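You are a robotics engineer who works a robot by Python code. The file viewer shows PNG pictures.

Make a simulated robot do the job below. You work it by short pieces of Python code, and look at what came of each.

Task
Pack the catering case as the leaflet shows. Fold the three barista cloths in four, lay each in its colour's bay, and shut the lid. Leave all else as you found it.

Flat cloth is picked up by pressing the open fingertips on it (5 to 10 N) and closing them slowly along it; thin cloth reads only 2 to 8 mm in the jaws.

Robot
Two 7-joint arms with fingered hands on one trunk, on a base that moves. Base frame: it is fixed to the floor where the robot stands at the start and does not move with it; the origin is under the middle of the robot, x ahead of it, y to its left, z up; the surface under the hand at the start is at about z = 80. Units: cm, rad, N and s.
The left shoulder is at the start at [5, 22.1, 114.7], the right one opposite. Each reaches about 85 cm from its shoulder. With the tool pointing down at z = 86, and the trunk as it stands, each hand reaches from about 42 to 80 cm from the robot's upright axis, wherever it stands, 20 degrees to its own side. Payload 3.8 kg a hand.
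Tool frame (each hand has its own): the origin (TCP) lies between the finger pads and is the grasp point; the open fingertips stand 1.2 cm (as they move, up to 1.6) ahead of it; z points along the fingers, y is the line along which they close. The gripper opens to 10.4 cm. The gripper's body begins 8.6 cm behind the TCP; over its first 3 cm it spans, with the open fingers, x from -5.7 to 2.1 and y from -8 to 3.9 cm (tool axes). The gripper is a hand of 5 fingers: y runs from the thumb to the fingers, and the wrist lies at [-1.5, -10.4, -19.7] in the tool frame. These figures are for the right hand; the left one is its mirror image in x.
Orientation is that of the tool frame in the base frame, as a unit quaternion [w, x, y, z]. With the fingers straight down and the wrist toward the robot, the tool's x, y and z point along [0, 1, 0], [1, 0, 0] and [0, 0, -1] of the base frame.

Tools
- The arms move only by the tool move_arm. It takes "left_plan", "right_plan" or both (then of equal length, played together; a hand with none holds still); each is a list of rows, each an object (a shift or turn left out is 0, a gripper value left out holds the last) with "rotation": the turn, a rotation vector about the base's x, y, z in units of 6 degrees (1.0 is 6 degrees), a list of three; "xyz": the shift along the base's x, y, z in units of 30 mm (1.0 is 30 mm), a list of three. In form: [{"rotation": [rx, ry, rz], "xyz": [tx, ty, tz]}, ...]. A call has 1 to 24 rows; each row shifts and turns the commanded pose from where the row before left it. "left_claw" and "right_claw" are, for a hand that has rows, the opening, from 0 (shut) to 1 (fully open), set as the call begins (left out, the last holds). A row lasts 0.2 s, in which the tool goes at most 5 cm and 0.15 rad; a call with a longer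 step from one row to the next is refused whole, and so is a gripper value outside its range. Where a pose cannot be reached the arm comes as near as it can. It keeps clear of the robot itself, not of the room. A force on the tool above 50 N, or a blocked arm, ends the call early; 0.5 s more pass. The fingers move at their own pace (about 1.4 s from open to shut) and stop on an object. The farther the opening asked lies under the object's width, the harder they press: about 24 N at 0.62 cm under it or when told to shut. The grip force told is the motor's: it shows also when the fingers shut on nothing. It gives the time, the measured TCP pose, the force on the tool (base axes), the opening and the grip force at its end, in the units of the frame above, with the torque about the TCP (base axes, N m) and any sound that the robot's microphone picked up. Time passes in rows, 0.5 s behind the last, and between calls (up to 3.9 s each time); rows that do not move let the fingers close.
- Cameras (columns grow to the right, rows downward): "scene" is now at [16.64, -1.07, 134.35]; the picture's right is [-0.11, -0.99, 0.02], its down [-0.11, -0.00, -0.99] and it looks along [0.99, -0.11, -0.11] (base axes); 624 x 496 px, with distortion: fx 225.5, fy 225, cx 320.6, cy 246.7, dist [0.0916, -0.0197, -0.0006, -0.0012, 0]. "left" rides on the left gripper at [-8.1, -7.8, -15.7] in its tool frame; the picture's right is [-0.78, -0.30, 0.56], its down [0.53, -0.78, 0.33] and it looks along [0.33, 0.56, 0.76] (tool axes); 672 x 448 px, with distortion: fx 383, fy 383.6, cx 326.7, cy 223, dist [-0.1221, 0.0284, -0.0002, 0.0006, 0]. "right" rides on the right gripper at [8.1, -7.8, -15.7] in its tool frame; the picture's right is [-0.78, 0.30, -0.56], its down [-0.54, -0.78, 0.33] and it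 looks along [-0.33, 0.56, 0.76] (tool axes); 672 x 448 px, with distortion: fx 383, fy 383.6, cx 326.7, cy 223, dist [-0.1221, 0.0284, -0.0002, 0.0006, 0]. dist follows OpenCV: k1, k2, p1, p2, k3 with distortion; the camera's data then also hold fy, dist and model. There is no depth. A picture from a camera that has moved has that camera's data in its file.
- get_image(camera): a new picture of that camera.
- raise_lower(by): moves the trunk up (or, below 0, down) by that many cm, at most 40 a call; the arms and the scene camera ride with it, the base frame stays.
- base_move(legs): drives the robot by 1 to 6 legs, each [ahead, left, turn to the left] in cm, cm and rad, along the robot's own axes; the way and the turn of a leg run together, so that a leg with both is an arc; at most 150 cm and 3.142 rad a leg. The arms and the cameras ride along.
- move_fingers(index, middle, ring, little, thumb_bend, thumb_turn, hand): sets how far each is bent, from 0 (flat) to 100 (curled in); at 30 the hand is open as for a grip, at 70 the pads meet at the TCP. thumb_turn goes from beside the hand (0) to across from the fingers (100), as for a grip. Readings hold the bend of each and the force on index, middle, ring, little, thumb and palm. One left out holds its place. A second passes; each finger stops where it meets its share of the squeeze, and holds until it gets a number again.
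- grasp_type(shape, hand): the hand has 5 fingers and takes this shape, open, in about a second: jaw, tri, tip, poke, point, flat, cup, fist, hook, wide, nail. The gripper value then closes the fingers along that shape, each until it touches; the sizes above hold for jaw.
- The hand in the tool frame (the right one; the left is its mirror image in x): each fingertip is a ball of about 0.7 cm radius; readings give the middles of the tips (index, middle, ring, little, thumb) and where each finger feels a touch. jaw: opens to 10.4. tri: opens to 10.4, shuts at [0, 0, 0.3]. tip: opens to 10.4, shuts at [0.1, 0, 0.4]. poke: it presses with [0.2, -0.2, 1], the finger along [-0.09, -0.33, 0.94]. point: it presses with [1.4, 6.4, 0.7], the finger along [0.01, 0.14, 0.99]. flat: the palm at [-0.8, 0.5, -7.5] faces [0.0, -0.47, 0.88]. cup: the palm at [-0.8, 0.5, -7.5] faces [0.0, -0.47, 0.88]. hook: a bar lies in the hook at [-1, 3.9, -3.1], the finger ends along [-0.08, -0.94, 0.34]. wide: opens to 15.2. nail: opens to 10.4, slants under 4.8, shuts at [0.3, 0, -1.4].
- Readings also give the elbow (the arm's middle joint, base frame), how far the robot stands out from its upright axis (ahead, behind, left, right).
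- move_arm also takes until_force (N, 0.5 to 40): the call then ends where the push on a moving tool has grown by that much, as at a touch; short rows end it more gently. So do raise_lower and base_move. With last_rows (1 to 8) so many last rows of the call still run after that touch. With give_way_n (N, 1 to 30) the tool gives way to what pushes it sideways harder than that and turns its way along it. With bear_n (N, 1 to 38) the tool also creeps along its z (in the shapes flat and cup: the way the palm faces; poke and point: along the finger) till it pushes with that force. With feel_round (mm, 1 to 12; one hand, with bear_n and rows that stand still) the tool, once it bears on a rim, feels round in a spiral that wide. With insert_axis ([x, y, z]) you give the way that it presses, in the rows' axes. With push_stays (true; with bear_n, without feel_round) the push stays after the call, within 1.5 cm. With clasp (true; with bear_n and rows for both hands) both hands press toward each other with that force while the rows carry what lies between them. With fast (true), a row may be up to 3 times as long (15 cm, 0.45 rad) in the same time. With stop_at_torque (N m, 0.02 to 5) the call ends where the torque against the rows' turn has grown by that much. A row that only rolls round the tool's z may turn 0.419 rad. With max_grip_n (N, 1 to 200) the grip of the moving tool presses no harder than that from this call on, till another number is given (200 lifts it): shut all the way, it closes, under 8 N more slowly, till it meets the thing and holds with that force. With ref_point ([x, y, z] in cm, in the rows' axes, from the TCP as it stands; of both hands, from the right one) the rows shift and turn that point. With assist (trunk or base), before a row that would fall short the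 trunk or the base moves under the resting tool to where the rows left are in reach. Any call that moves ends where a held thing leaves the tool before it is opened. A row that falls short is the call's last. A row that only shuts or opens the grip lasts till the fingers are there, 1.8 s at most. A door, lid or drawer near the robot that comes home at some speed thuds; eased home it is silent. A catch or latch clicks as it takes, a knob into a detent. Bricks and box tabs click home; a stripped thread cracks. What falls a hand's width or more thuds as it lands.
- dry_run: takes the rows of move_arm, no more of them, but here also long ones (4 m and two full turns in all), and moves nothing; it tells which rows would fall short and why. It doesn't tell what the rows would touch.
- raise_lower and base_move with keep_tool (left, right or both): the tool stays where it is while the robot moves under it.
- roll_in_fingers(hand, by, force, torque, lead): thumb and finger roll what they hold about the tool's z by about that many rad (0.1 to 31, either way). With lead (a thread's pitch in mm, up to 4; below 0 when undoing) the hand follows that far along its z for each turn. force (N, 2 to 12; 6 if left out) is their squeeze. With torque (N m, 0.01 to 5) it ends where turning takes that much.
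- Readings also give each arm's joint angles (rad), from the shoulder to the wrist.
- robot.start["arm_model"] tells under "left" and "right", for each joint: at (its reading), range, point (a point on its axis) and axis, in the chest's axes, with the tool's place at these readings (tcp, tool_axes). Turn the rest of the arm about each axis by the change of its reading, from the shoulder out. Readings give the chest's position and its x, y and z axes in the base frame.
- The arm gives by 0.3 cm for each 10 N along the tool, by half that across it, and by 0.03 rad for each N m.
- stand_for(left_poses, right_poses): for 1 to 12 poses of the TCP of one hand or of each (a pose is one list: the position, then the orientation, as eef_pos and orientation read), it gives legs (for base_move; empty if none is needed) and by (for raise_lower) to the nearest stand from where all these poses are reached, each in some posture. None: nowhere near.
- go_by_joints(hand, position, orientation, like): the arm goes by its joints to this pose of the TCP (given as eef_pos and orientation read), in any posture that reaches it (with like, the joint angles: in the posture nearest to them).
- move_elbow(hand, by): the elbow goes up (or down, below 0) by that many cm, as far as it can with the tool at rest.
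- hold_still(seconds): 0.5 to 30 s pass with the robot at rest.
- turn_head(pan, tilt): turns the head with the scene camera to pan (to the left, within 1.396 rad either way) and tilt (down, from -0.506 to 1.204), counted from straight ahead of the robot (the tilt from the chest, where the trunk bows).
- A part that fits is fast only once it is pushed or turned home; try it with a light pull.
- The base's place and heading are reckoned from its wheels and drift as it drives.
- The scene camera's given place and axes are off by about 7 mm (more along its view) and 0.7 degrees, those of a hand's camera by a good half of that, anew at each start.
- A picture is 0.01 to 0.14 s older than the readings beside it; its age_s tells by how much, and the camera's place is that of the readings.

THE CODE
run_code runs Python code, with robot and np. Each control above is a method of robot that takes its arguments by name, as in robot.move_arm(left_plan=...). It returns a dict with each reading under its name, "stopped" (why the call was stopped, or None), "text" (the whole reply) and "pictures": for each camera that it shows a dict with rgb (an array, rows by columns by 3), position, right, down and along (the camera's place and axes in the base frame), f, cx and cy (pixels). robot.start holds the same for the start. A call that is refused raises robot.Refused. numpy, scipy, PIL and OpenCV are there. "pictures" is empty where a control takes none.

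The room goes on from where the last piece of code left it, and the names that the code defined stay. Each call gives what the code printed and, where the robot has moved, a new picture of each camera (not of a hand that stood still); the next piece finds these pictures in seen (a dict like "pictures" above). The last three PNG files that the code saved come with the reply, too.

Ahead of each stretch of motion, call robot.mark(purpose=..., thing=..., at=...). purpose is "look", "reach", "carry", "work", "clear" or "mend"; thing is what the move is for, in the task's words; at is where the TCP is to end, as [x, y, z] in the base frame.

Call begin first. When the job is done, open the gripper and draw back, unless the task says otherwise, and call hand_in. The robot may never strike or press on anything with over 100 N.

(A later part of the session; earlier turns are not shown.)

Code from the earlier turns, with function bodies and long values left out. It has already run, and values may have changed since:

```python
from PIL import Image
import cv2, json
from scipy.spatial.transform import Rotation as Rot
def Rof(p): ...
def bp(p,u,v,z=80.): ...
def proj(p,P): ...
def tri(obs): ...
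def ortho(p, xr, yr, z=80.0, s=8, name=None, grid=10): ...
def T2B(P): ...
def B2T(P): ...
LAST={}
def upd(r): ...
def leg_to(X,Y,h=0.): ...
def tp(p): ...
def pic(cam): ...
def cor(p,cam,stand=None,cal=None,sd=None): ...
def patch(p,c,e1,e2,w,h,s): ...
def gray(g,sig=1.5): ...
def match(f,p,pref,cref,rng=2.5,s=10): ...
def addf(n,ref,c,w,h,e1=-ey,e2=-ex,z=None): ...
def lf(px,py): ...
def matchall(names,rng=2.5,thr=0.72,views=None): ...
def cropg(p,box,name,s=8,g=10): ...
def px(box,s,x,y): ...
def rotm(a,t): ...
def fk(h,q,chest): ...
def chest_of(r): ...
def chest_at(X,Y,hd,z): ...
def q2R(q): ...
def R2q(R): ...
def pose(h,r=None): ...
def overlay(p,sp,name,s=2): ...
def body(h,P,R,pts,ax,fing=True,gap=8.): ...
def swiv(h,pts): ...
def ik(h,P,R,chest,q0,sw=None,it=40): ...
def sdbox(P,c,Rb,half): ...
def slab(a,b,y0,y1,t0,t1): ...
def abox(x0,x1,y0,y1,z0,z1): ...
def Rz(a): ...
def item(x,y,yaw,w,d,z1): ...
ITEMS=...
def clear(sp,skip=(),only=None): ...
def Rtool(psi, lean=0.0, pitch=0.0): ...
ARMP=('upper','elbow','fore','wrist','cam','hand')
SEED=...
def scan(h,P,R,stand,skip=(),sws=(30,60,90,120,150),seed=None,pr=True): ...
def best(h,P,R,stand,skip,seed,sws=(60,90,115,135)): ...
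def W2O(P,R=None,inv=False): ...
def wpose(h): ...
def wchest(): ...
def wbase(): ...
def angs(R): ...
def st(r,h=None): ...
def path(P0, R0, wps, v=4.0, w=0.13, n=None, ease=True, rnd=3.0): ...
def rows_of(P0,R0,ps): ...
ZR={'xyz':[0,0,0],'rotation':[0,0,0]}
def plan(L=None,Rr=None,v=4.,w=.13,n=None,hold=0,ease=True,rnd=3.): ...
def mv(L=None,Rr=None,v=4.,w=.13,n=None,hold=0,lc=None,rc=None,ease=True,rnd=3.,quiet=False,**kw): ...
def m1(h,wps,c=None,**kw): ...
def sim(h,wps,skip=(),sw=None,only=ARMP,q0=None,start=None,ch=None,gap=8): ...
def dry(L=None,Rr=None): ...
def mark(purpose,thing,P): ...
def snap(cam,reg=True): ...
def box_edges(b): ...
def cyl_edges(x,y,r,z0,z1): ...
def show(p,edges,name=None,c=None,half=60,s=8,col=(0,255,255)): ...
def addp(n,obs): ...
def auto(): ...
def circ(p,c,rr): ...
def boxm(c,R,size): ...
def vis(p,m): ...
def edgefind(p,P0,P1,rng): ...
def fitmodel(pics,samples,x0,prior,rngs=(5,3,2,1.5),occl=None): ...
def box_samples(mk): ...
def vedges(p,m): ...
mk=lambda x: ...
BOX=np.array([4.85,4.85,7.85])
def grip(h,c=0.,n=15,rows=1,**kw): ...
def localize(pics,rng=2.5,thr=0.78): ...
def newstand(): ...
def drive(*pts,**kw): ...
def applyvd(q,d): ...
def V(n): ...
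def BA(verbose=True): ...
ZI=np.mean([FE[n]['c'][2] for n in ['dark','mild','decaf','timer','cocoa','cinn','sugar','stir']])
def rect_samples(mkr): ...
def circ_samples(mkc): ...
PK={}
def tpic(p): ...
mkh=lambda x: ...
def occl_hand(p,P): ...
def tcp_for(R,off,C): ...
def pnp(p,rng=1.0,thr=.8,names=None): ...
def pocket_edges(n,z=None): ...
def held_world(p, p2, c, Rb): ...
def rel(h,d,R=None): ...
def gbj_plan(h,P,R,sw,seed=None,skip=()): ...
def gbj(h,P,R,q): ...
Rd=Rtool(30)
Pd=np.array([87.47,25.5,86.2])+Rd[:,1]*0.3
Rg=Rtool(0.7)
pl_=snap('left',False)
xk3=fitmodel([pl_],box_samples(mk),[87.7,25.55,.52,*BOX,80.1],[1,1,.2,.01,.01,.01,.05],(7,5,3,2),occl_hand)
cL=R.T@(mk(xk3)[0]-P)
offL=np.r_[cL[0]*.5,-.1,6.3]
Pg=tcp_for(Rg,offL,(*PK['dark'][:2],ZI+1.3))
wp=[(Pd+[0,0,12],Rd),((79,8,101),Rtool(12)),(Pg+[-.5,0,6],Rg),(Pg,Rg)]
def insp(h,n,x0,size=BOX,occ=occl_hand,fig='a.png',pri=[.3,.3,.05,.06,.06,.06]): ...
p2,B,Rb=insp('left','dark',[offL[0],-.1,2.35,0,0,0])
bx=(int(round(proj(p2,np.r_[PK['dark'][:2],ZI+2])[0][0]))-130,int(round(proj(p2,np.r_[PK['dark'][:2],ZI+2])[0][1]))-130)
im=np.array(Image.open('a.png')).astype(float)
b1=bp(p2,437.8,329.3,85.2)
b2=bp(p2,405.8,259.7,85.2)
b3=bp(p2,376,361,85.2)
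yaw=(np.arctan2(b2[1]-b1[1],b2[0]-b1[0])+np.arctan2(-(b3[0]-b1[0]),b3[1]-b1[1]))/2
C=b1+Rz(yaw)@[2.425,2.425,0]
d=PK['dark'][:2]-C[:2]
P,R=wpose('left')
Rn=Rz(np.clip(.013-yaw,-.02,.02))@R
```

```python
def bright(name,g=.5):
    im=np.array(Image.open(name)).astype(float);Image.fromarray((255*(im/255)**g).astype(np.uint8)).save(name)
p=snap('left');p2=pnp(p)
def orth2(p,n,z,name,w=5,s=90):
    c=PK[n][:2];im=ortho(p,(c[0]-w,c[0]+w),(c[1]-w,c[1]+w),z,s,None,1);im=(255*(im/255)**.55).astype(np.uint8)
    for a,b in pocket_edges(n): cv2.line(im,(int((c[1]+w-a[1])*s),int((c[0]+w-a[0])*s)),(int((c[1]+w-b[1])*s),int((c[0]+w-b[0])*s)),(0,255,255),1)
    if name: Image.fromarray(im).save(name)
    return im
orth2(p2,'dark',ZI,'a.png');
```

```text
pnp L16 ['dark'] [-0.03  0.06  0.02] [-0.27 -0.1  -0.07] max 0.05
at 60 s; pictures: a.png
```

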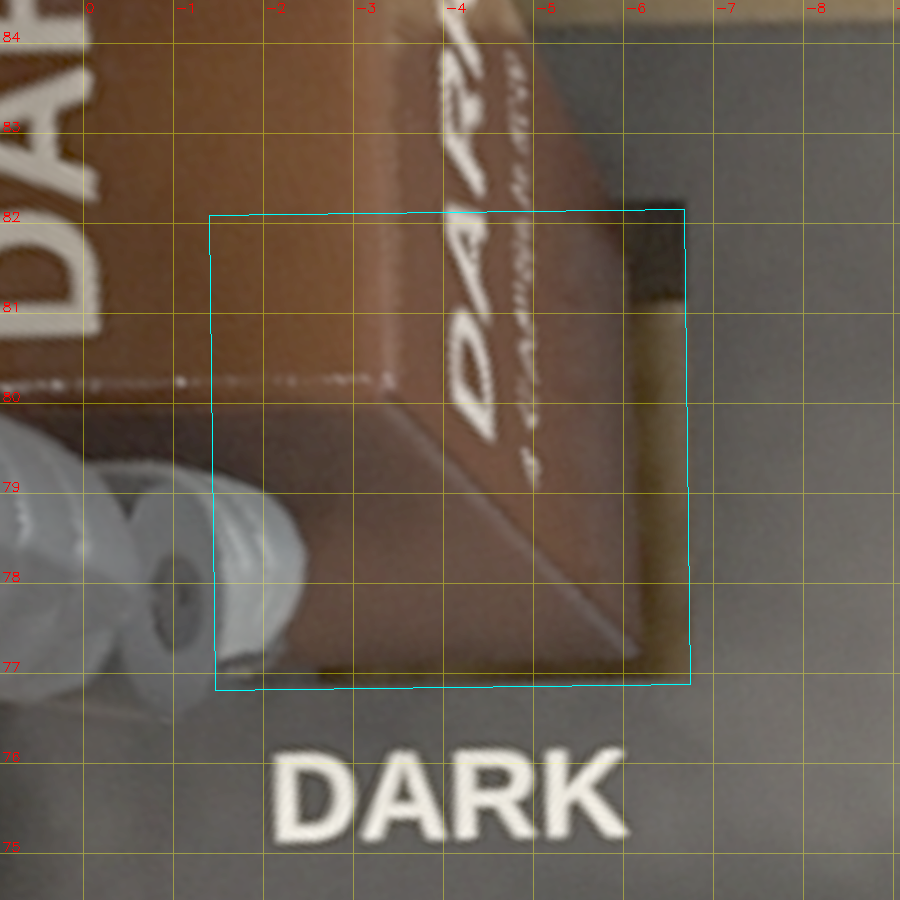

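```python
r=m1('left',[rel('left',(-.07,-.36,.15)),rel('left',(-.07,-.36,-3.5))],v=.45,until_force=5,ease=False,rnd=0)
```

```text
t 62.6 stopped: stopped in row 9 (left hand): the force on the tool changed by as much as was asked; the commanded pose now lies on the row's line, as far along as the tool got | base [17.41 -0.17 -0.  ] chest [ 16.1  -0.2 124.8]
  left [79.4  -4.25 87.3 ] [ 1.  -0.1 -0.1] F [-0.4  0.2  1.3] gap 4.34 grip 15.0 ff [6.9, 7.7, 0.1, 0.0, 14.9, 0.1] 
     q [ 1.54  0.01 -2.05  0.98  1.07 -0.86  1.37] sw 112 clr (3.7, 'hand', 'lidL')
  > left joints allow a turn about the tool's z of: [0.524, -0.698]
  > stopped in row 9 (left hand): the force on the tool changed by as much as was asked; the commanded pose now lies on the row's line, as far along as the tool got
at 63 s; pictures: scene, left
```

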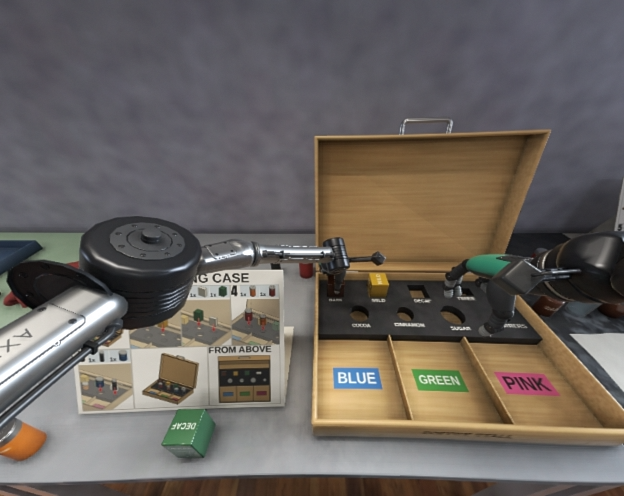

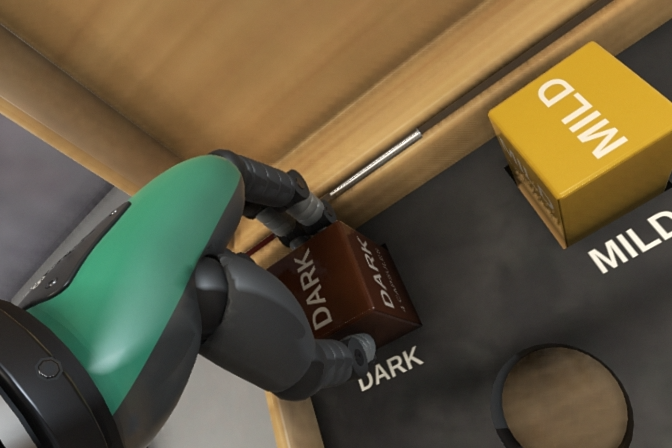

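```python
mark('clear','dark box',(76,10,104))
r=robot.move_arm(left_plan=[ZR],left_claw=0.5);st(r,'left')
ITEMS['dark']=item(79.48,-4.07,0,4.9,4.9,88.8)
mkt=lambda x:(np.array([x[0],x[1],x[6]+x[5]/2]),Rz(x[2]),x[3:6])
xt=fitmodel([V('L10'),V('l1'),V('L13')],box_samples(mkt),[74.2,36.8,0,5.4,2.4,6.6,79.9],[1,1,.2,.2,.2,.5,.1])
Image.fromarray(np.hstack([show(V(v),vedges(V(v),boxm(*mkt(xt))),half=40,s=6) for v in('L10','l1','L13')])).save('a.png')
for lean in(15,-15):
  Rt=Rtool(-90,lean);print(lean,Rt[:,2])
  for stand in [(21,20,0,125),(19,15,-.3,125)]:
    print(stand);scan('left',(xt[0],xt[1],85),Rt,stand,('timer',),(90,110))
Rc=Rtool(89.6);Pc=np.array([44.45,24.0,86.2])
wpR=[((46,-3,102),Rtool(55)),(Pc+[0,0,10],Rc),(Pc,Rc)]
sim('right',wpR,('decaf',),only=None,sw=90);dry(Rr=wpR)
```

```text
t 63.9 stopped: None | base [17.41 -0.17 -0.  ] chest [ 16.2  -0.2 124.9]
  left [79.33 -4.41 87.3 ] [ 1.  -0.1 -0.2] F [ 0.6 -0.4 -1. ] gap 5.12 grip 0.0 ff [0.1, 0.0, 0.1, 0.0, 0.1, 0.1] 
     q [ 1.54  0.01 -2.06  0.98  1.07 -0.86  1.37] sw 112 clr (3.9, 'hand', 'lidL')
  > left joints allow a turn about the tool's z of: [0.524, -0.698]
fit [74.425, 37.302, 0.001, 5.414, 2.511, 6.157, 80.077] n 184 inl 0.94
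15 [ 0.26  0.   -0.97]
(21, 20, 0, 125)
   (90, np.True_, (-1.6, 'cam', 'leaflet'), array([ 1.18,  0.86, -1.5 ,  1.4 ,  1.91, -0.77, -1.42]), 0.95, 90)
   (110, np.True_, (-1.6, 'cam', 'leaflet'), array([ 1.53,  0.81, -2.01,  1.4 ,  2.33, -0.59, -1.59]), 0.54, 110)
(19, 15, -0.3, 125)
   (90, np.True_, (-1.7, 'fore', 'leaflet'), array([ 0.43,  1.26, -0.7 ,  1.55,  1.92, -0.82, -1.52]), 0.94, 90)
   (110, np.True_, (-1.6, 'cam', 'leaflet'), array([ 1.38,  1.35, -1.87,  1.55,  2.31, -0.63, -1.7 ]), 0.55, 110)
-15 [-0.26 -0.   -0.97]
(21, 20, 0, 125)
   (90, np.True_, (0.7, 'fore', 'leaflet'), array([ 1.27,  0.42, -1.53,  0.61,  2.16, -1.39, -1.46]), 0.57, 90)
   (110, np.True_, (2.2, 'fore', 'leaflet'), array([ 1.39,  0.4 , -1.91,  0.61,  2.51, -1.32, -1.53]), 0.35, 110)
(19, 15, -0.3, 125)
   (90, np.True_, (0.9, 'fore', 'leaflet'), array([ 1.03,  0.98, -1.23,  0.94,  2.11, -1.37, -1.44]), 0.63, 90)
   (110, np.True_, (3.0, 'fore', 'leaflet'), array([ 1.33,  0.99, -1.79,  0.94,  2.45, -1.26, -1.54]), 0.42, 110)
sim right worst (3.9, 'fing', 'leaflet', array([44.4, 24. , 86.2])) err 1.15 q [ 1.36 -0.07 -1.9   1.58 -2.01  0.64 -2.89] sw 90
right hand would fall short: row 1, 2, 3, 4, 5, 6 (row 1: joint 4 at its end (1 is at the shoulder); short by 1.0 cm and 0.035 rad; another posture of the arm reaches the last pose; with assist the robot looks for a place from which the rows are in reach)
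right fingertips at the last pose, as now bent (base frame): [[33.8, 39.0, 85.8], [35.5, 39.5, 85.8], [38.3, 35.5, 91.8], [39.5, 35.7, 92.4], [36.8, 31.8, 85.9]]
at 64 s; pictures: scene, left, a.png
```

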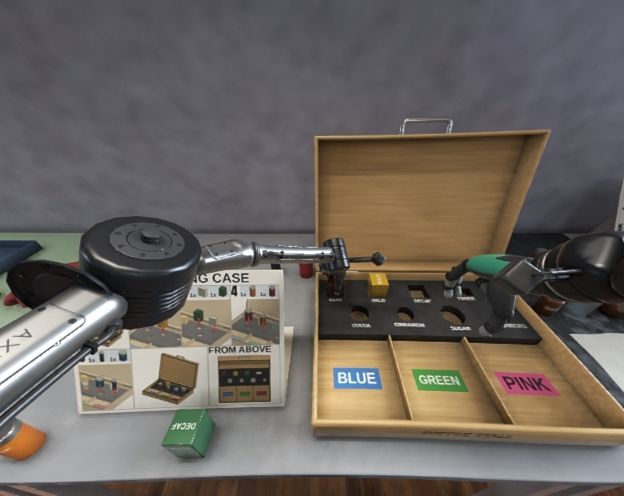

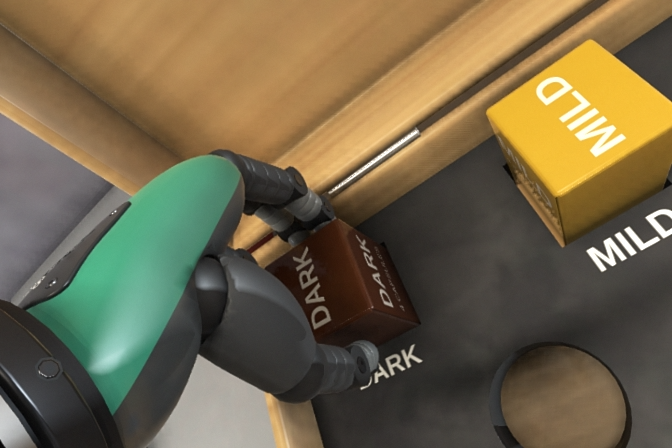

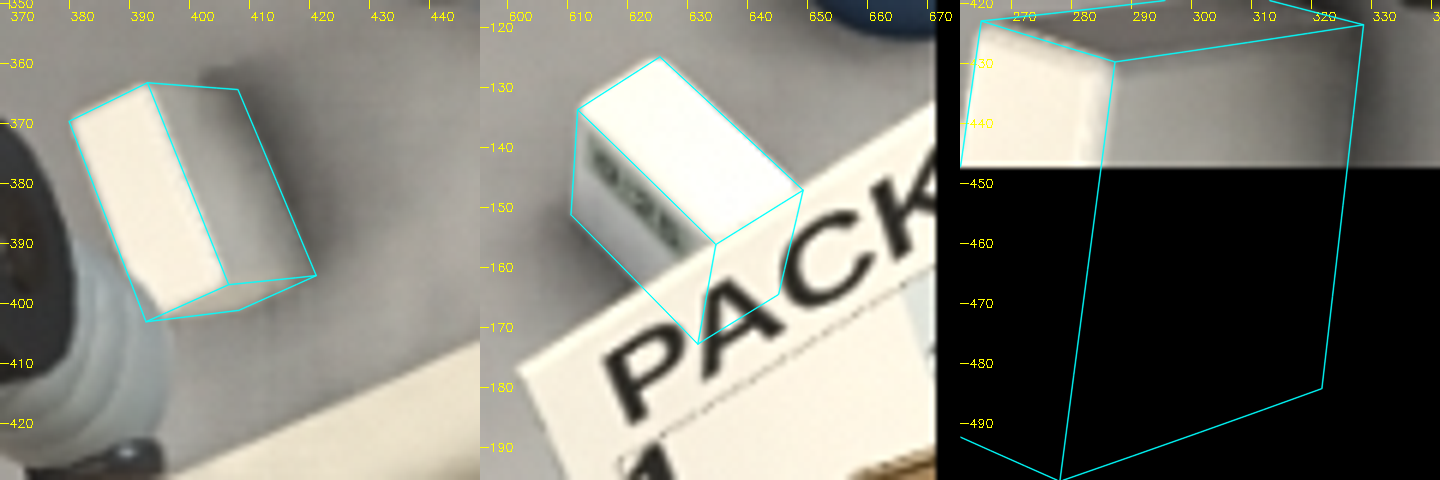

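```python
ITEMS['timer']=item(74.4,37.3,0,5.4,2.4,86.3)
wpL=[rel('left',(-.2,0,6)),((76,8,104),Rtool(-10)),((76,30,112),Rtool(-55,-8))]
sim('left',wpL,sw=112,only=ARMP)
q=gbj_plan('right',Pc+[0,0,11],Rc,80,SEED['right'][1])
q0=np.array(LAST['right_joint angles'])
for t in np.linspace(0,1,9): F=fk('right',q0+(q-q0)*t,wchest());print(F[0],F[1][:,2])
```

```text
sim left worst (3.3, 'hand', 'dark', array([79.3, -4.4, 89.2])) err 0.0 q [ 2.07  0.82 -2.18  1.03  2.57 -1.2  -0.95] sw 112
gbj right q [ 1.38 -0.01 -1.61  1.73  1.2  -0.94  0.21] err 0.0 0.0 clr (1.3, 'thumb', 'leaflet') mid [ 60.6  10.9 123.8]
[ 55.91 -24.96 106.06] [-0.01  0.   -1.  ]
[ 53.97 -10.43 108.25] [-0.26  0.6  -0.76]
[ 53.01   0.07 115.11] [-0.38  0.91 -0.17]
[ 55.52   6.48 121.76] [-0.17  0.9   0.39]
[ 60.6  10.9 123.8] [0.31 0.74 0.59]
[ 64.55  15.28 119.71] [0.75 0.59 0.3 ]
[ 63.61  19.82 111.38] [ 0.85  0.46 -0.27]
[ 56.38  23.19 102.67] [ 0.53  0.28 -0.8 ]
[44.45 24.   97.2 ] [ 0.  0. -1.]
at 64 s; pictures: none, as the robot has not moved
```

```python
wpR=[((55,-8,104),Rtool(35)),((46,12,100),Rtool(80)),(Pc+[0,0,10],Rc)]
sim('right',wpR+[(Pc,Rc)],('decaf',),only=None,sw=90);dry(Rr=wpR+[(Pc,Rc)])
mark('clear','dark box',(76,30,112))
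m1('left',wpL)
```

```text
sim right worst (3.9, 'fing', 'leaflet', array([44.4, 24. , 86.2])) err 0.0 q [ 1.36 -0.07 -1.9   1.58 -2.01  0.64 -2.89] sw 90
right hand would fall short: row 9 (row 9: the arm would meet the other arm; short by 0.5 cm and 0.0 rad; another posture of the arm reaches the last pose; with assist the robot looks for a place from which the rows are in reach)
right fingertips at the last pose, as now bent (base frame): [[33.8, 39.0, 85.8], [35.5, 39.5, 85.8], [38.3, 35.5, 91.8], [39.5, 35.8, 92.4], [36.8, 31.8, 85.9]]
t 67.2 stopped: None | base [17.4  -0.17 -0.  ] chest [ 16.3  -0.1 125.1]
  left [ 75.94  30.17 112.05] [-54.9   8.2   0.5] F [0.2 0.4 0. ] gap 5.12 grip 0.0 ff [0.0, 0.0, 0.0, 0.1, 0.0, 0.0] 
     q [ 1.78  0.9  -1.63  1.03  2.2  -1.32 -0.82] sw 90 clr (15.2, 'hand', 'leaflet')
  > left joints allow a turn about the tool's z of: [0.524, -2.967]
at 67 s; pictures: scene, left
```

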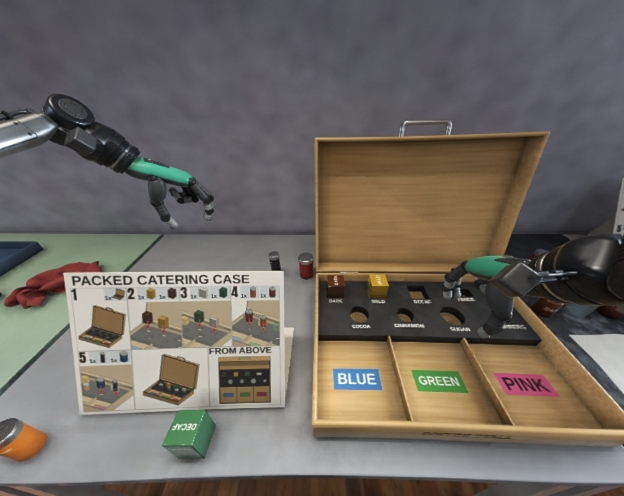

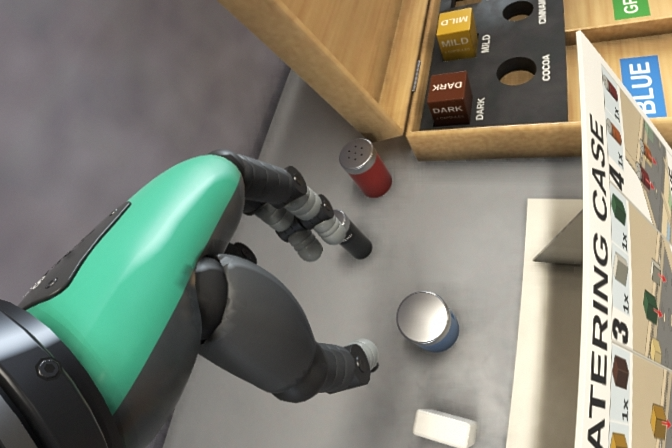

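```python
pl_=snap('left');pl2=pnp(pl_);LT=pl_['name']
dry(Rr=wpR+[(Pc,Rc)])
mark('reach','decaf box',Pc)
m1('right',wpR,c=0.75)
pr=snap('right')
xd=fitmodel([pr],box_samples(mk),[44.45,24,0,*BOX,79.9],[1,1,.2,.01,.01,.01,.05],(7,5,3,2))
show(pr,vedges(pr,boxm(*mk(xd))),'a.png',half=100,s=4);
```

```text
pnp L17 ['dark', 'mild', 'cocoa', 'blue', 'Lcase', 'L3', 'L4', 'Lbox3', 'Lbox4', 'lbaseR'] [-0.09 -0.   -0.05] [-0.08  0.01 -0.19] max 0.8
every row is in reach
right fingertips at the last pose, as now bent (base frame): [[33.8, 39.0, 85.8], [35.5, 39.5, 85.9], [38.3, 35.5, 91.8], [39.5, 35.7, 92.4], [36.8, 31.8, 85.9]]
t 70.8 stopped: None | base [17.41 -0.17 -0.  ] chest [ 16.1  -0.1 124.8]
  right [44.65 23.96 96.16] [89.5  0.1 -0.2] F [ 0.1 -0.1 -0.2] gap 7.84 grip 0.1 ff [0.0, 0.0, 0.1, 0.0, 0.1, 0.1] 
     q [ 1.32 -0.01 -1.59  1.71 -1.98  0.96 -2.96] sw 77 clr (10.7, 'hand', 'leaflet')
  > right joints allow a turn about the tool's z of: [1.571, 0.0]
fit [44.438, 23.905, -0.022, 4.899, 4.848, 7.855, 79.971] n 77 inl 0.79
at 71 s; pictures: scene, right, a.png
```

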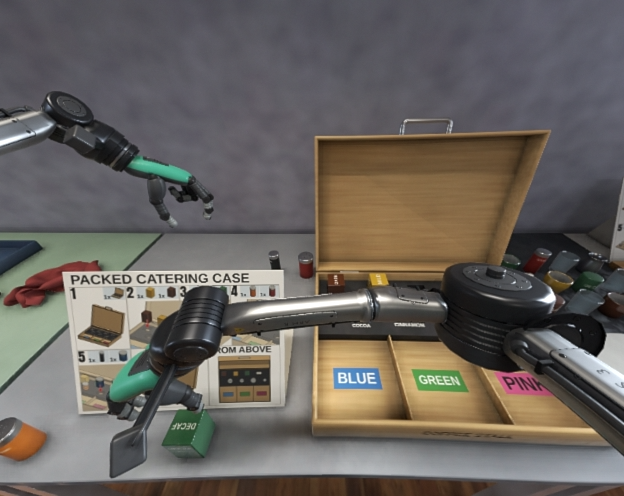

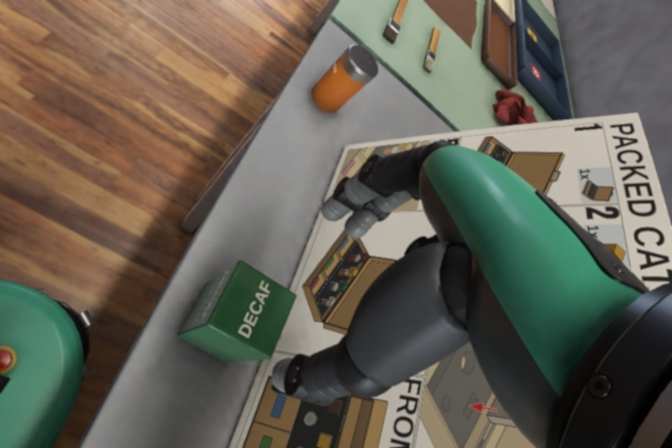

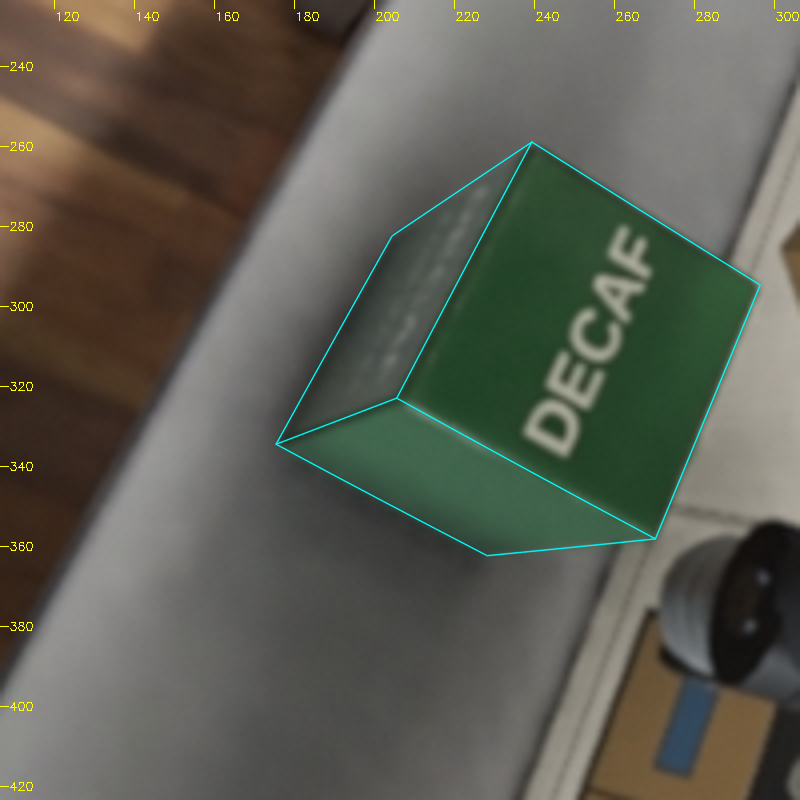

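```python
Rc=Rtool(89.2);Pc=np.array([44.42,24.1,86.2])
m1('right',[(Pc,Rc)],v=2.5)
r=grip('right')
assert 4<r['right_finger_gap']<5
ITEMS.pop('decaf')
yc=(np.mean([r['right_fingertips'][0][1],r['right_fingertips'][1][1]])+r['right_fingertips'][4][1])/2
Rg=Rtool(0.7);Pg=tcp_for(Rg,[0,yc,6.25],(*PK['decaf'][:2],ZI+1.3))
wp=[(Pc+[0,0,11],Rc),((47,8,101),Rtool(72)),((62,-18,101),Rtool(25)),(Pg+[-1,0,6],Rg),(Pg,Rg)]
sim('right',wp,only=None,sw=80,gap=4.5)
mark('carry','decaf box',Pg-[0,0,4.2])
m1('right',wp,v=4.5)
p2,B,Rb=insp('right','decaf',[0,yc,2.33,0,0,0],pri=[.3,.3,.05,.01,.02,.03])
```

```text
t 72.3 stopped: None | base [17.41 -0.17 -0.  ] chest [ 16.1  -0.  124.8]
  right [44.17 24.23 86.14] [89.5 -0.1  0.2] F [ 1.  -0.7  1. ] gap 7.84 grip 0.1 ff [0.0, 0.1, 0.1, 0.0, 0.0, 0.0] 
     q [ 1.17 -0.02 -1.73  1.58 -2.12  0.79 -3.  ] sw 75 clr (1.7, 'hand', 'decaf')
  > right joints allow a turn about the tool's z of: [1.396, 0.0]
t 74.2 stopped: None | base [17.41 -0.17 -0.  ] chest [ 16.1  -0.1 124.8]
  right [44.19 24.24 86.12] [89.4 -0.1  0.2] F [ 0.3 -0.5 -0.2] gap 4.49 grip 15.5 ff [2.3, 2.5, 0.1, 0.0, 4.9, 0.0] 
     q [ 1.17 -0.02 -1.73  1.58 -2.12  0.79 -3.  ] sw 75 clr (1.6, 'hand', 'decaf')
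  > right joints allow a turn about the tool's z of: [1.396, 0.0]
  tips [[0.94, 2.67, 0.44], [-0.9, 2.68, 0.43], [-2.51, -0.7, -5.61], [-3.67, -0.77, -6.18], [0.03, -3.36, 0.31]]
sim right worst (4.1, 'fing', 'lidB', array([ 80.1, -30. ,  91.4])) err 0.0 q [ 1.13  0.86 -1.23  1.33 -2.19  0.88 -2.59] sw 80
t 79.0 stopped: None | base [17.41 -0.17 -0.  ] chest [ 16.   -0.2 125. ]
  right [ 79.96 -30.01  91.44] [0.8 0.2 0.1] F [-0.1  0.2 -0.5] gap 4.23 grip 15.4 ff [7.2, 7.1, 0.1, 0.0, 14.4, 0.0] 
     q [ 1.24  0.88 -1.41  1.35 -2.14  0.82 -2.53] sw 87 clr (6.5, 'hand', 'lidback')
  > right joints allow a turn about the tool's z of: [1.745, -0.175]
fit [0.13, -0.351, 2.38, 0.001, 0.033, 0.03] n 38 inl 0.97
pnp R19 ['decaf', 'timer'] [ 0.1  -0.03 -0.18] [ 0.13  0.23 -0.07] max 0.5
bottom [ 79.74 -29.52  85.05] [-1.1 -1.8  0.1] pocket [ 79.78 -30.     0.01   5.27   5.23] shift [ 0.05 -0.48]
at 79 s; pictures: scene, right, a.png
```

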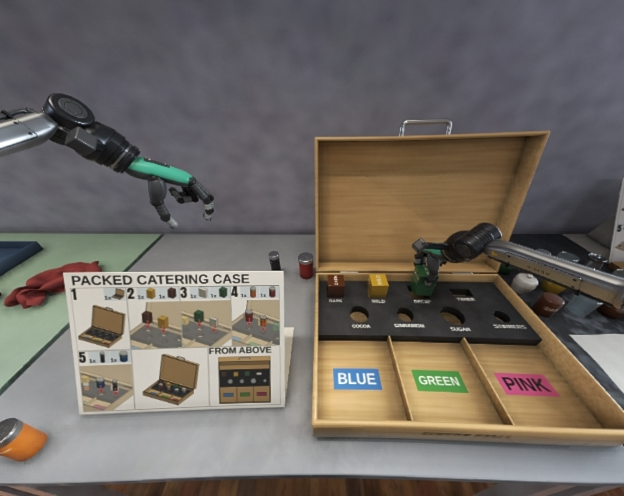

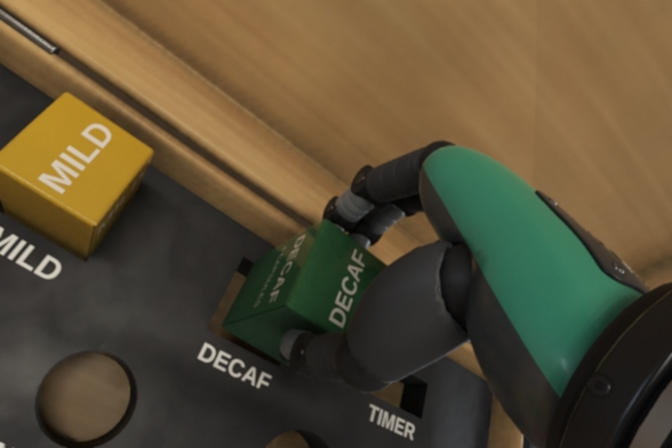

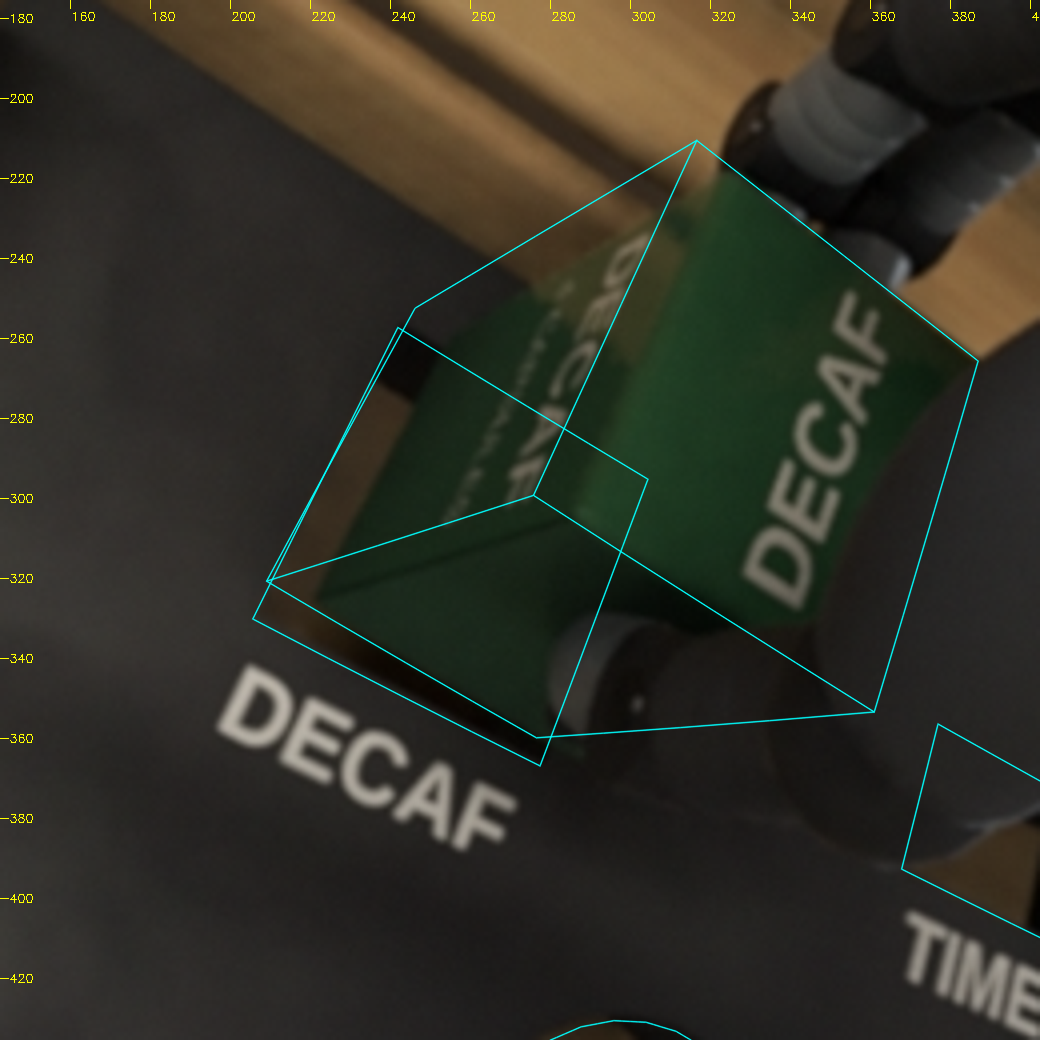

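```python
orth2(p2,'decaf',85.15,'a.png');
```

```text
at 79 s; pictures: a.png
```

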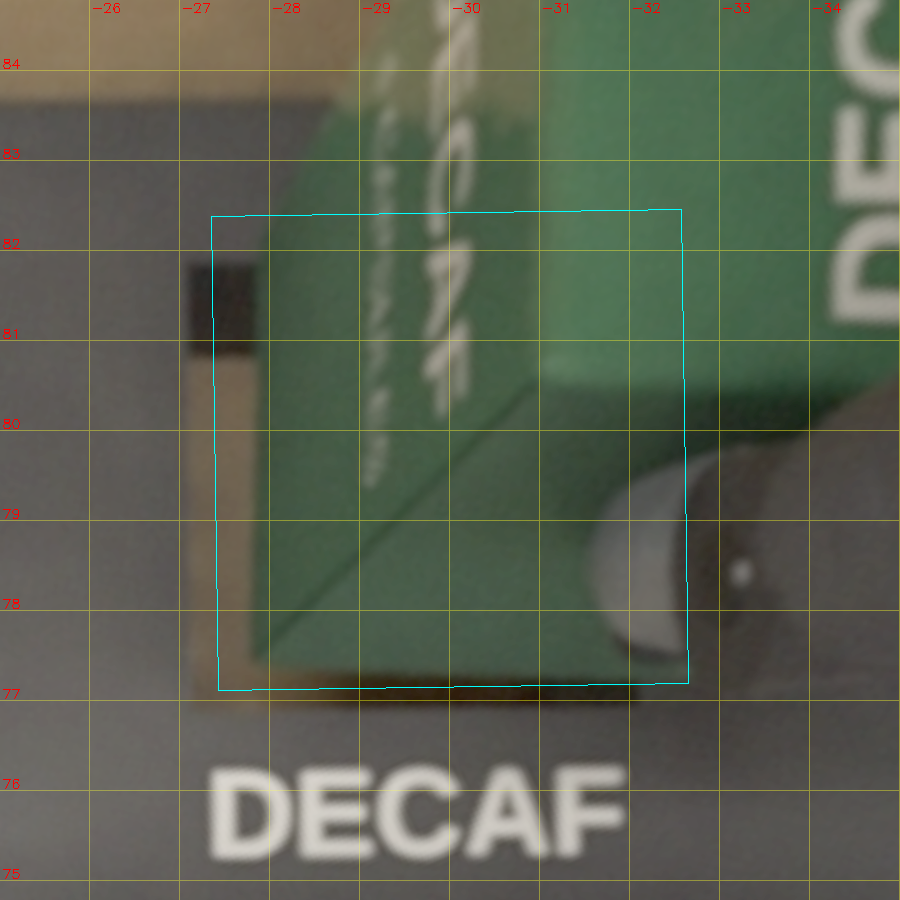

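```python
def lower_in(h,d,dyaw=0.,depth=4.7,pre=.7):
    P,R=wpose(h);Rn=Rz(np.radians(dyaw))@R
    return m1(h,[rel(h,(*d,-pre),Rn),rel(h,(*d,-depth),Rn)],v=.55,w=.04,until_force=5,ease=False,rnd=0)
r=lower_in('right',(0.03,.28),2.5)
```

```text
t 81.6 stopped: stopped in row 9 (right hand): the force on the tool changed by as much as was asked; the commanded pose now lies on the row's line, as far along as the tool got | base [17.41 -0.17 -0.  ] chest [ 16.   -0.2 125. ]
  right [ 80.15 -29.86  87.4 ] [3.  0.2 0.3] F [0.6 1.3 1.6] gap 4.15 grip 14.9 ff [7.4, 7.8, 0.0, 0.0, 14.7, 0.1] 
     q [ 1.19  0.84 -1.43  1.26 -2.13  0.73 -2.59] sw 88 clr (4.3, 'hand', 'lidB')
  > right joints allow a turn about the tool's z of: [1.571, -0.175]
  > stopped in row 9 (right hand): the force on the tool changed by as much as was asked; the commanded pose now lies on the row's line, as far along as the tool got
at 82 s; pictures: scene, right
```

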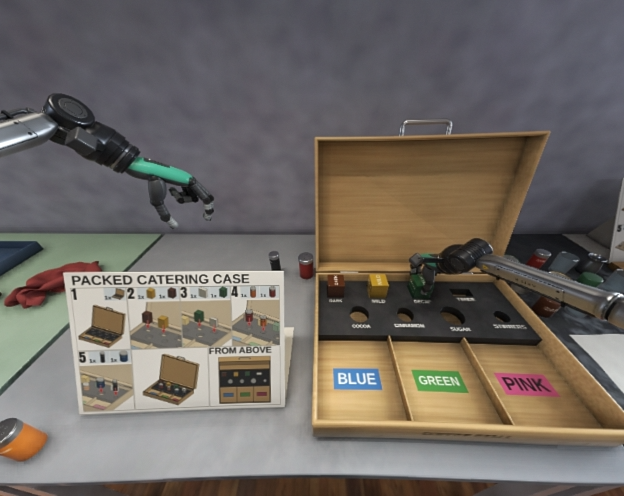

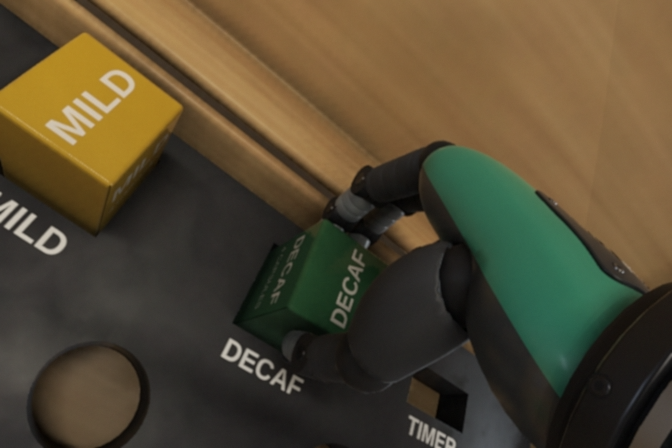

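```python
mark('clear','decaf box',(64,-25,113))
r=robot.move_arm(right_plan=[ZR],right_claw=0.5);st(r,'right')
m1('right',[rel('right',(-.2,0,5.5)),((64,-25,113),Rtool(5))])
ITEMS['decaf']=item(79.78,-30,0,4.9,4.9,88.8)
Rt=Rtool(-90,-16);Pt=np.array([74.4,37.3,85.0])
for stand in [(21,26,-.3,125),(20,28,-.25,125)]:
    print(stand);scan('left',Pt,Rt,stand,('timer',),(80,90,110))
mark('reach','timer',Pt)
drive((20.5,27,-.27))
upd(robot.turn_head(pan=0.25,tilt=0.6))
ps=snap('scene');pr=snap('right');pl_=snap('left')
localize([ps,pr,pl_])
```

```text
t 82.9 stopped: None | base [17.4  -0.17 -0.  ] chest [ 16.   -0.2 125. ]
  right [ 80.08 -29.91  87.54] [3.  0.2 0.3] F [-0.3 -0.4  0.1] gap 5.19 grip 0.0 ff [0.0, 0.8, 0.0, 0.0, 0.0, 0.0] 
     q [ 1.19  0.84 -1.43  1.26 -2.13  0.72 -2.59] sw 88 clr (4.4, 'hand', 'lidB')
  > right joints allow a turn about the tool's z of: [1.571, -0.175]
t 85.3 stopped: None | base [17.41 -0.17 -0.  ] chest [ 16.   -0.2 125. ]
  right [ 63.84 -25.09 112.64] [ 5.2 -0.  -0.2] F [-0.1 -0.4  0.1] gap 5.22 grip 0.1 ff [0.0, 0.0, 0.0, 0.1, 0.1, 0.0] 
     q [ 1.49  1.29 -1.19  2.15 -1.9   1.34 -2.38] sw 82 clr (25.1, 'hand', 'lidT')
  > right joints allow a turn about the tool's z of: [5.585, -0.349]
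(21, 26, -0.3, 125)
   (80, np.True_, (3.5, 'fore', 'leaflet'), array([ 0.95,  0.88, -1.1 ,  1.17,  1.94, -1.27, -1.15]), 0.74, 80)
   (90, np.True_, (3.7, 'hand', 'sugar'), array([ 1.1 ,  0.91, -1.36,  1.17,  2.1 , -1.19, -1.2 ]), 0.76, 90)
   (110, np.True_, (3.7, 'hand', 'sugar'), array([ 1.43,  0.9 , -1.91,  1.16,  2.46, -1.05, -1.33]), 0.41, 110)
(20, 28, -0.25, 125)
   (80, np.True_, (3.4, 'fore', 'leaflet'), array([ 1.07,  0.74, -1.22,  1.03,  1.96, -1.27, -1.17]), 0.73, 80)
   (90, np.True_, (3.7, 'hand', 'sugar'), array([ 1.19,  0.76, -1.45,  1.03,  2.13, -1.2 , -1.21]), 0.73, 90)
   (110, np.True_, (3.7, 'hand', 'sugar'), array([ 1.43,  0.74, -1.92,  1.03,  2.49, -1.08, -1.33]), 0.37, 110)
t 91.6 stopped: stopped in leg 1: the robot was blocked (the scanner: something stands in the base's way); the commanded pose is now the measured one | base [20.22 23.84 -0.25] chest [ 18.9  24.1 125. ]
  left [ 84.23  39.13 112.06] [-68.8   8.3   0.5] F [-0.6 -0.9  1.6] gap 5.12 grip 0.1 ff [0.0, 0.0, 0.0, 0.0, 0.0, 0.1] 
     q [ 1.78  0.9  -1.64  1.03  2.2  -1.32 -0.82] sw 90 clr (19.7, 'elbow', 'leaflet')
  right [ 59.38 -11.57 112.77] [-8.7 -0.2 -0.3] F [-0.5  0.  -0.3] gap 5.22 grip 0.0 ff [0.0, 0.0, 0.1, 0.0, 0.0, 0.0] 
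     q [ 1.49  1.29 -1.19  2.14 -1.9   1.34 -2.38] sw 82 clr (21.8, 'hand', 'leaflet')
  > stops so far: 1
  > stopped in leg 1: the robot was blocked (the scanner: something stands in the base's way); the commanded pose is now the measured one
loc [0.105, 0.388, -0.003] [('S20', 27), ('R21', 9), ('L22', 1)] med 0.16 max 2.9
at 93 s; pictures: scene, right, left
```

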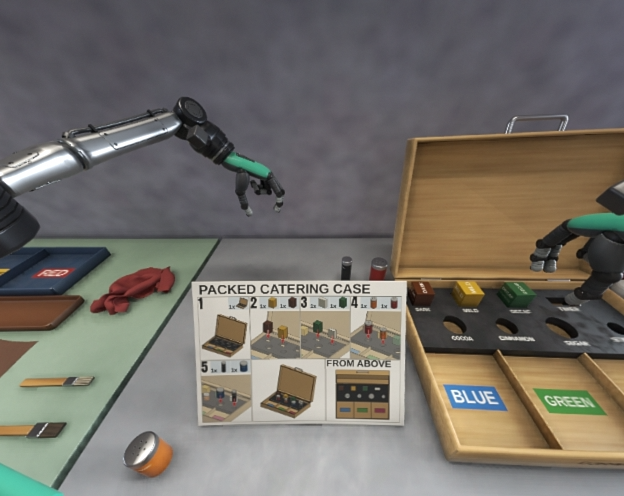

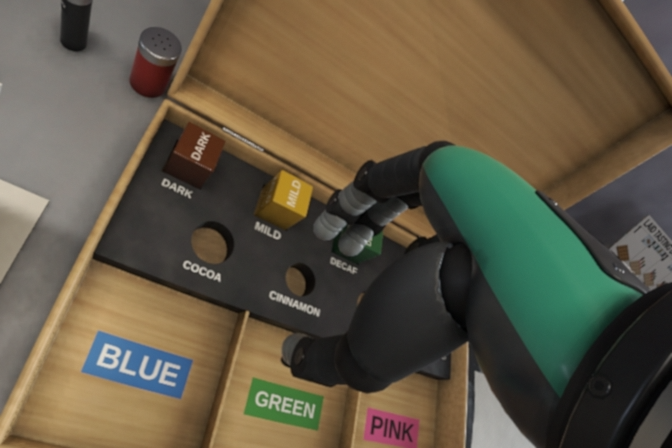

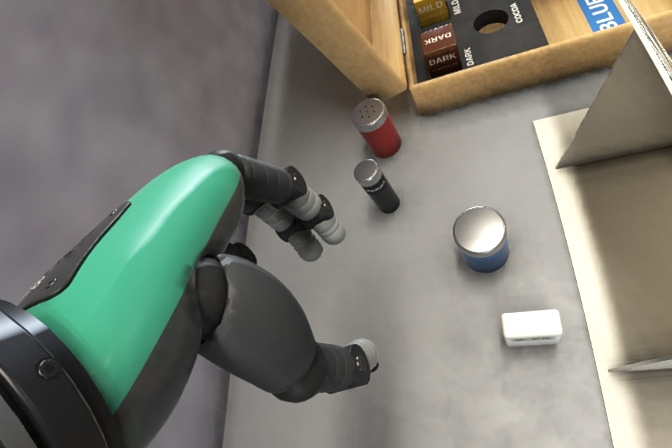

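```python
pl_=V(pl_['name'])
def cylsil(mkc):
    def f(x,p,key):
        cx,cy,r,z0,z1=mkc(x);c=np.array([cx,cy]);d=p['position'][:2]-c;D=np.linalg.norm(d);a0=np.arctan2(d[1],d[0]);al=np.arccos(min(r/D,.99))
        g=lambda th,z:np.c_[cx+r*np.cos(th),cy+r*np.sin(th),z+0*th]
        tb=a0+np.linspace(-al,al,16);tt=a0+np.linspace(al,2*np.pi-al,18);zz=np.linspace(z0+.5,z1-.5,9)
        P0=np.vstack([g(tb,z0),g(tt,z1-.12),g(a0+al+0*zz,zz),g(a0-al+0*zz,zz)]);P1=np.vstack([g(tb+.01,z0),g(tt+.01,z1-.12),g(a0+al+0*zz,zz+.05),g(a0-al+0*zz,zz+.05)])
        return P0,P1,None
    return f
vs=[V('L10'),V(LT),pl_]
CY={}
for n,x0,vv in [('sugar',[78.3,26.5,2.8,79.9,87],vs),('cocoa',[91.4,5.7,2.5,79.9,87.6],vs+[V('R21')]),('stir',[91,17,1.6,79.9,89.2],[vs[0],vs[2],V('L13'),V('R21')])]:
    CY[n]=fitmodel(vv,cylsil(lambda x:x),x0,[1,1,.2,.1,.6])
xt=fitmodel([V('L10'),V(LT),pl_],box_samples(mkt),xt,[1,1,.2,.2,.2,.3,.1])
show(pl_,sum([cyl_edges(*x) for x in CY.values()],[])+vedges(pl_,boxm(*mkt(xt))),'a.png',c=np.array([82,22,85.]),half=140,s=4)
Pt=np.array([xt[0],xt[1]-.25,85.0])
wp=[(Pt+[2,0,9],Rt)]
sim('left',wp+[(Pt+[0,0,3],Rt),(Pt,Rt)],('timer',),sw=88,only=None,gap=5.5);dry(L=wp+[(Pt,Rt)])
```

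```text
fit [78.32, 26.577, 2.732, 79.107, 87.658] n 136 inl 0.8
fit [90.992, 5.897, 2.577, 79.844, 88.453] n 183 inl 0.89
fit [90.881, 16.932, 1.698, 79.941, 89.86] n 157 inl 0.9
fit [74.563, 37.317, 0.003, 5.499, 2.571, 5.843, 80.123] n 191 inl 0.91
sim left worst (2.8, 'fore', 'leaflet', array([74.6, 37.1, 85. ])) err 0.0 q [ 1.13  0.77 -1.38  0.97  2.1  -1.27 -1.27] sw 88
every row is in reach
left fingertips at the last pose, as now bent (base frame): [[61.4, 52.4, 84.9], [63.0, 52.9, 84.4], [64.9, 57.6, 89.7], [66.1, 58.1, 90.0], [60.3, 59.1, 84.8]]
at 93 s; pictures: scene, a.png
```

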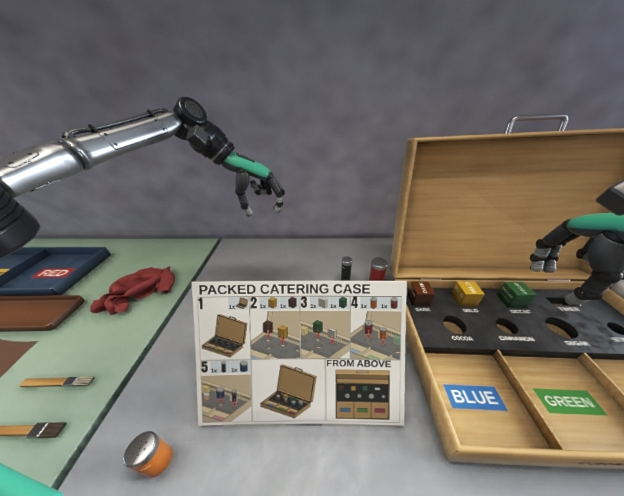

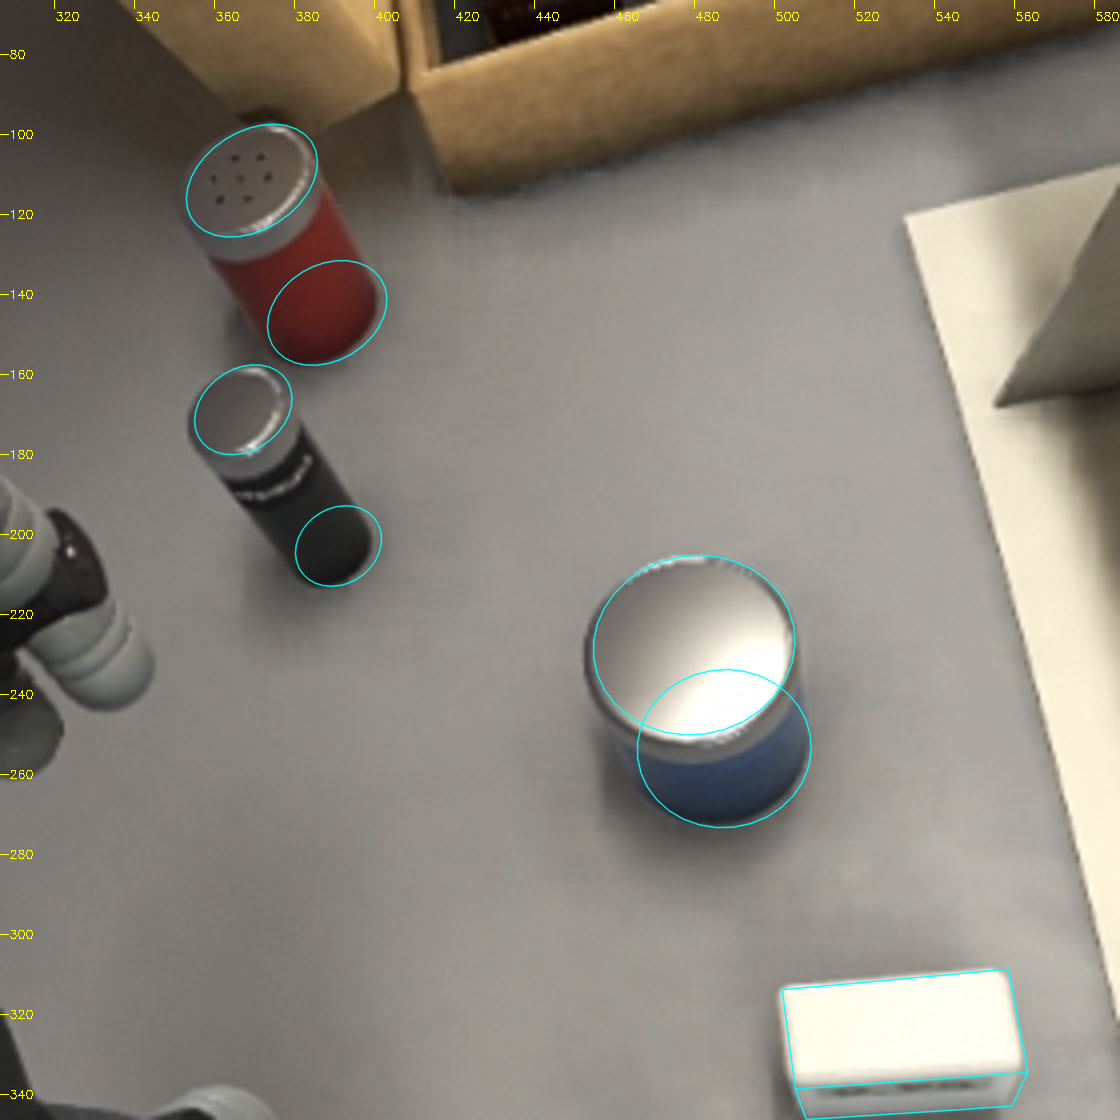

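```python
m1('left',[(Pt+[2,0,8],Rt)],c=0.52)
pl_=snap('left')
xt2=fitmodel([pl_],box_samples(mkt),[*xt[:3],5.4,2.4,6.1,79.95],[1,1,.2,.1,.1,.3,.05],(7,5,3,2))
show(pl_,vedges(pl_,boxm(*mkt(xt2))),'a.png',half=100,s=4);
```

```text
t 94.8 stopped: None | base [20.05 24.37 -0.24] chest [ 18.7  24.5 124.9]
  left [76.52 36.91 92.91] [-90.3  16.   -0.3] F [-0.4  0.5  0.2] gap 5.3 grip 0.1 ff [0.0, 0.0, 0.0, 0.1, 0.1, 0.0] 
     q [ 1.42  0.81 -1.66  1.01  2.3  -1.31 -1.23] sw 97 clr (6.9, 'cam', 'leaflet')
  > left joints allow a turn about the tool's z of: [0.524, -3.665]
  > stops so far: 1
fit [74.469, 37.144, -0.013, 5.523, 2.579, 6.205, 79.956] n 56 inl 0.89
at 95 s; pictures: scene, left, a.png
```

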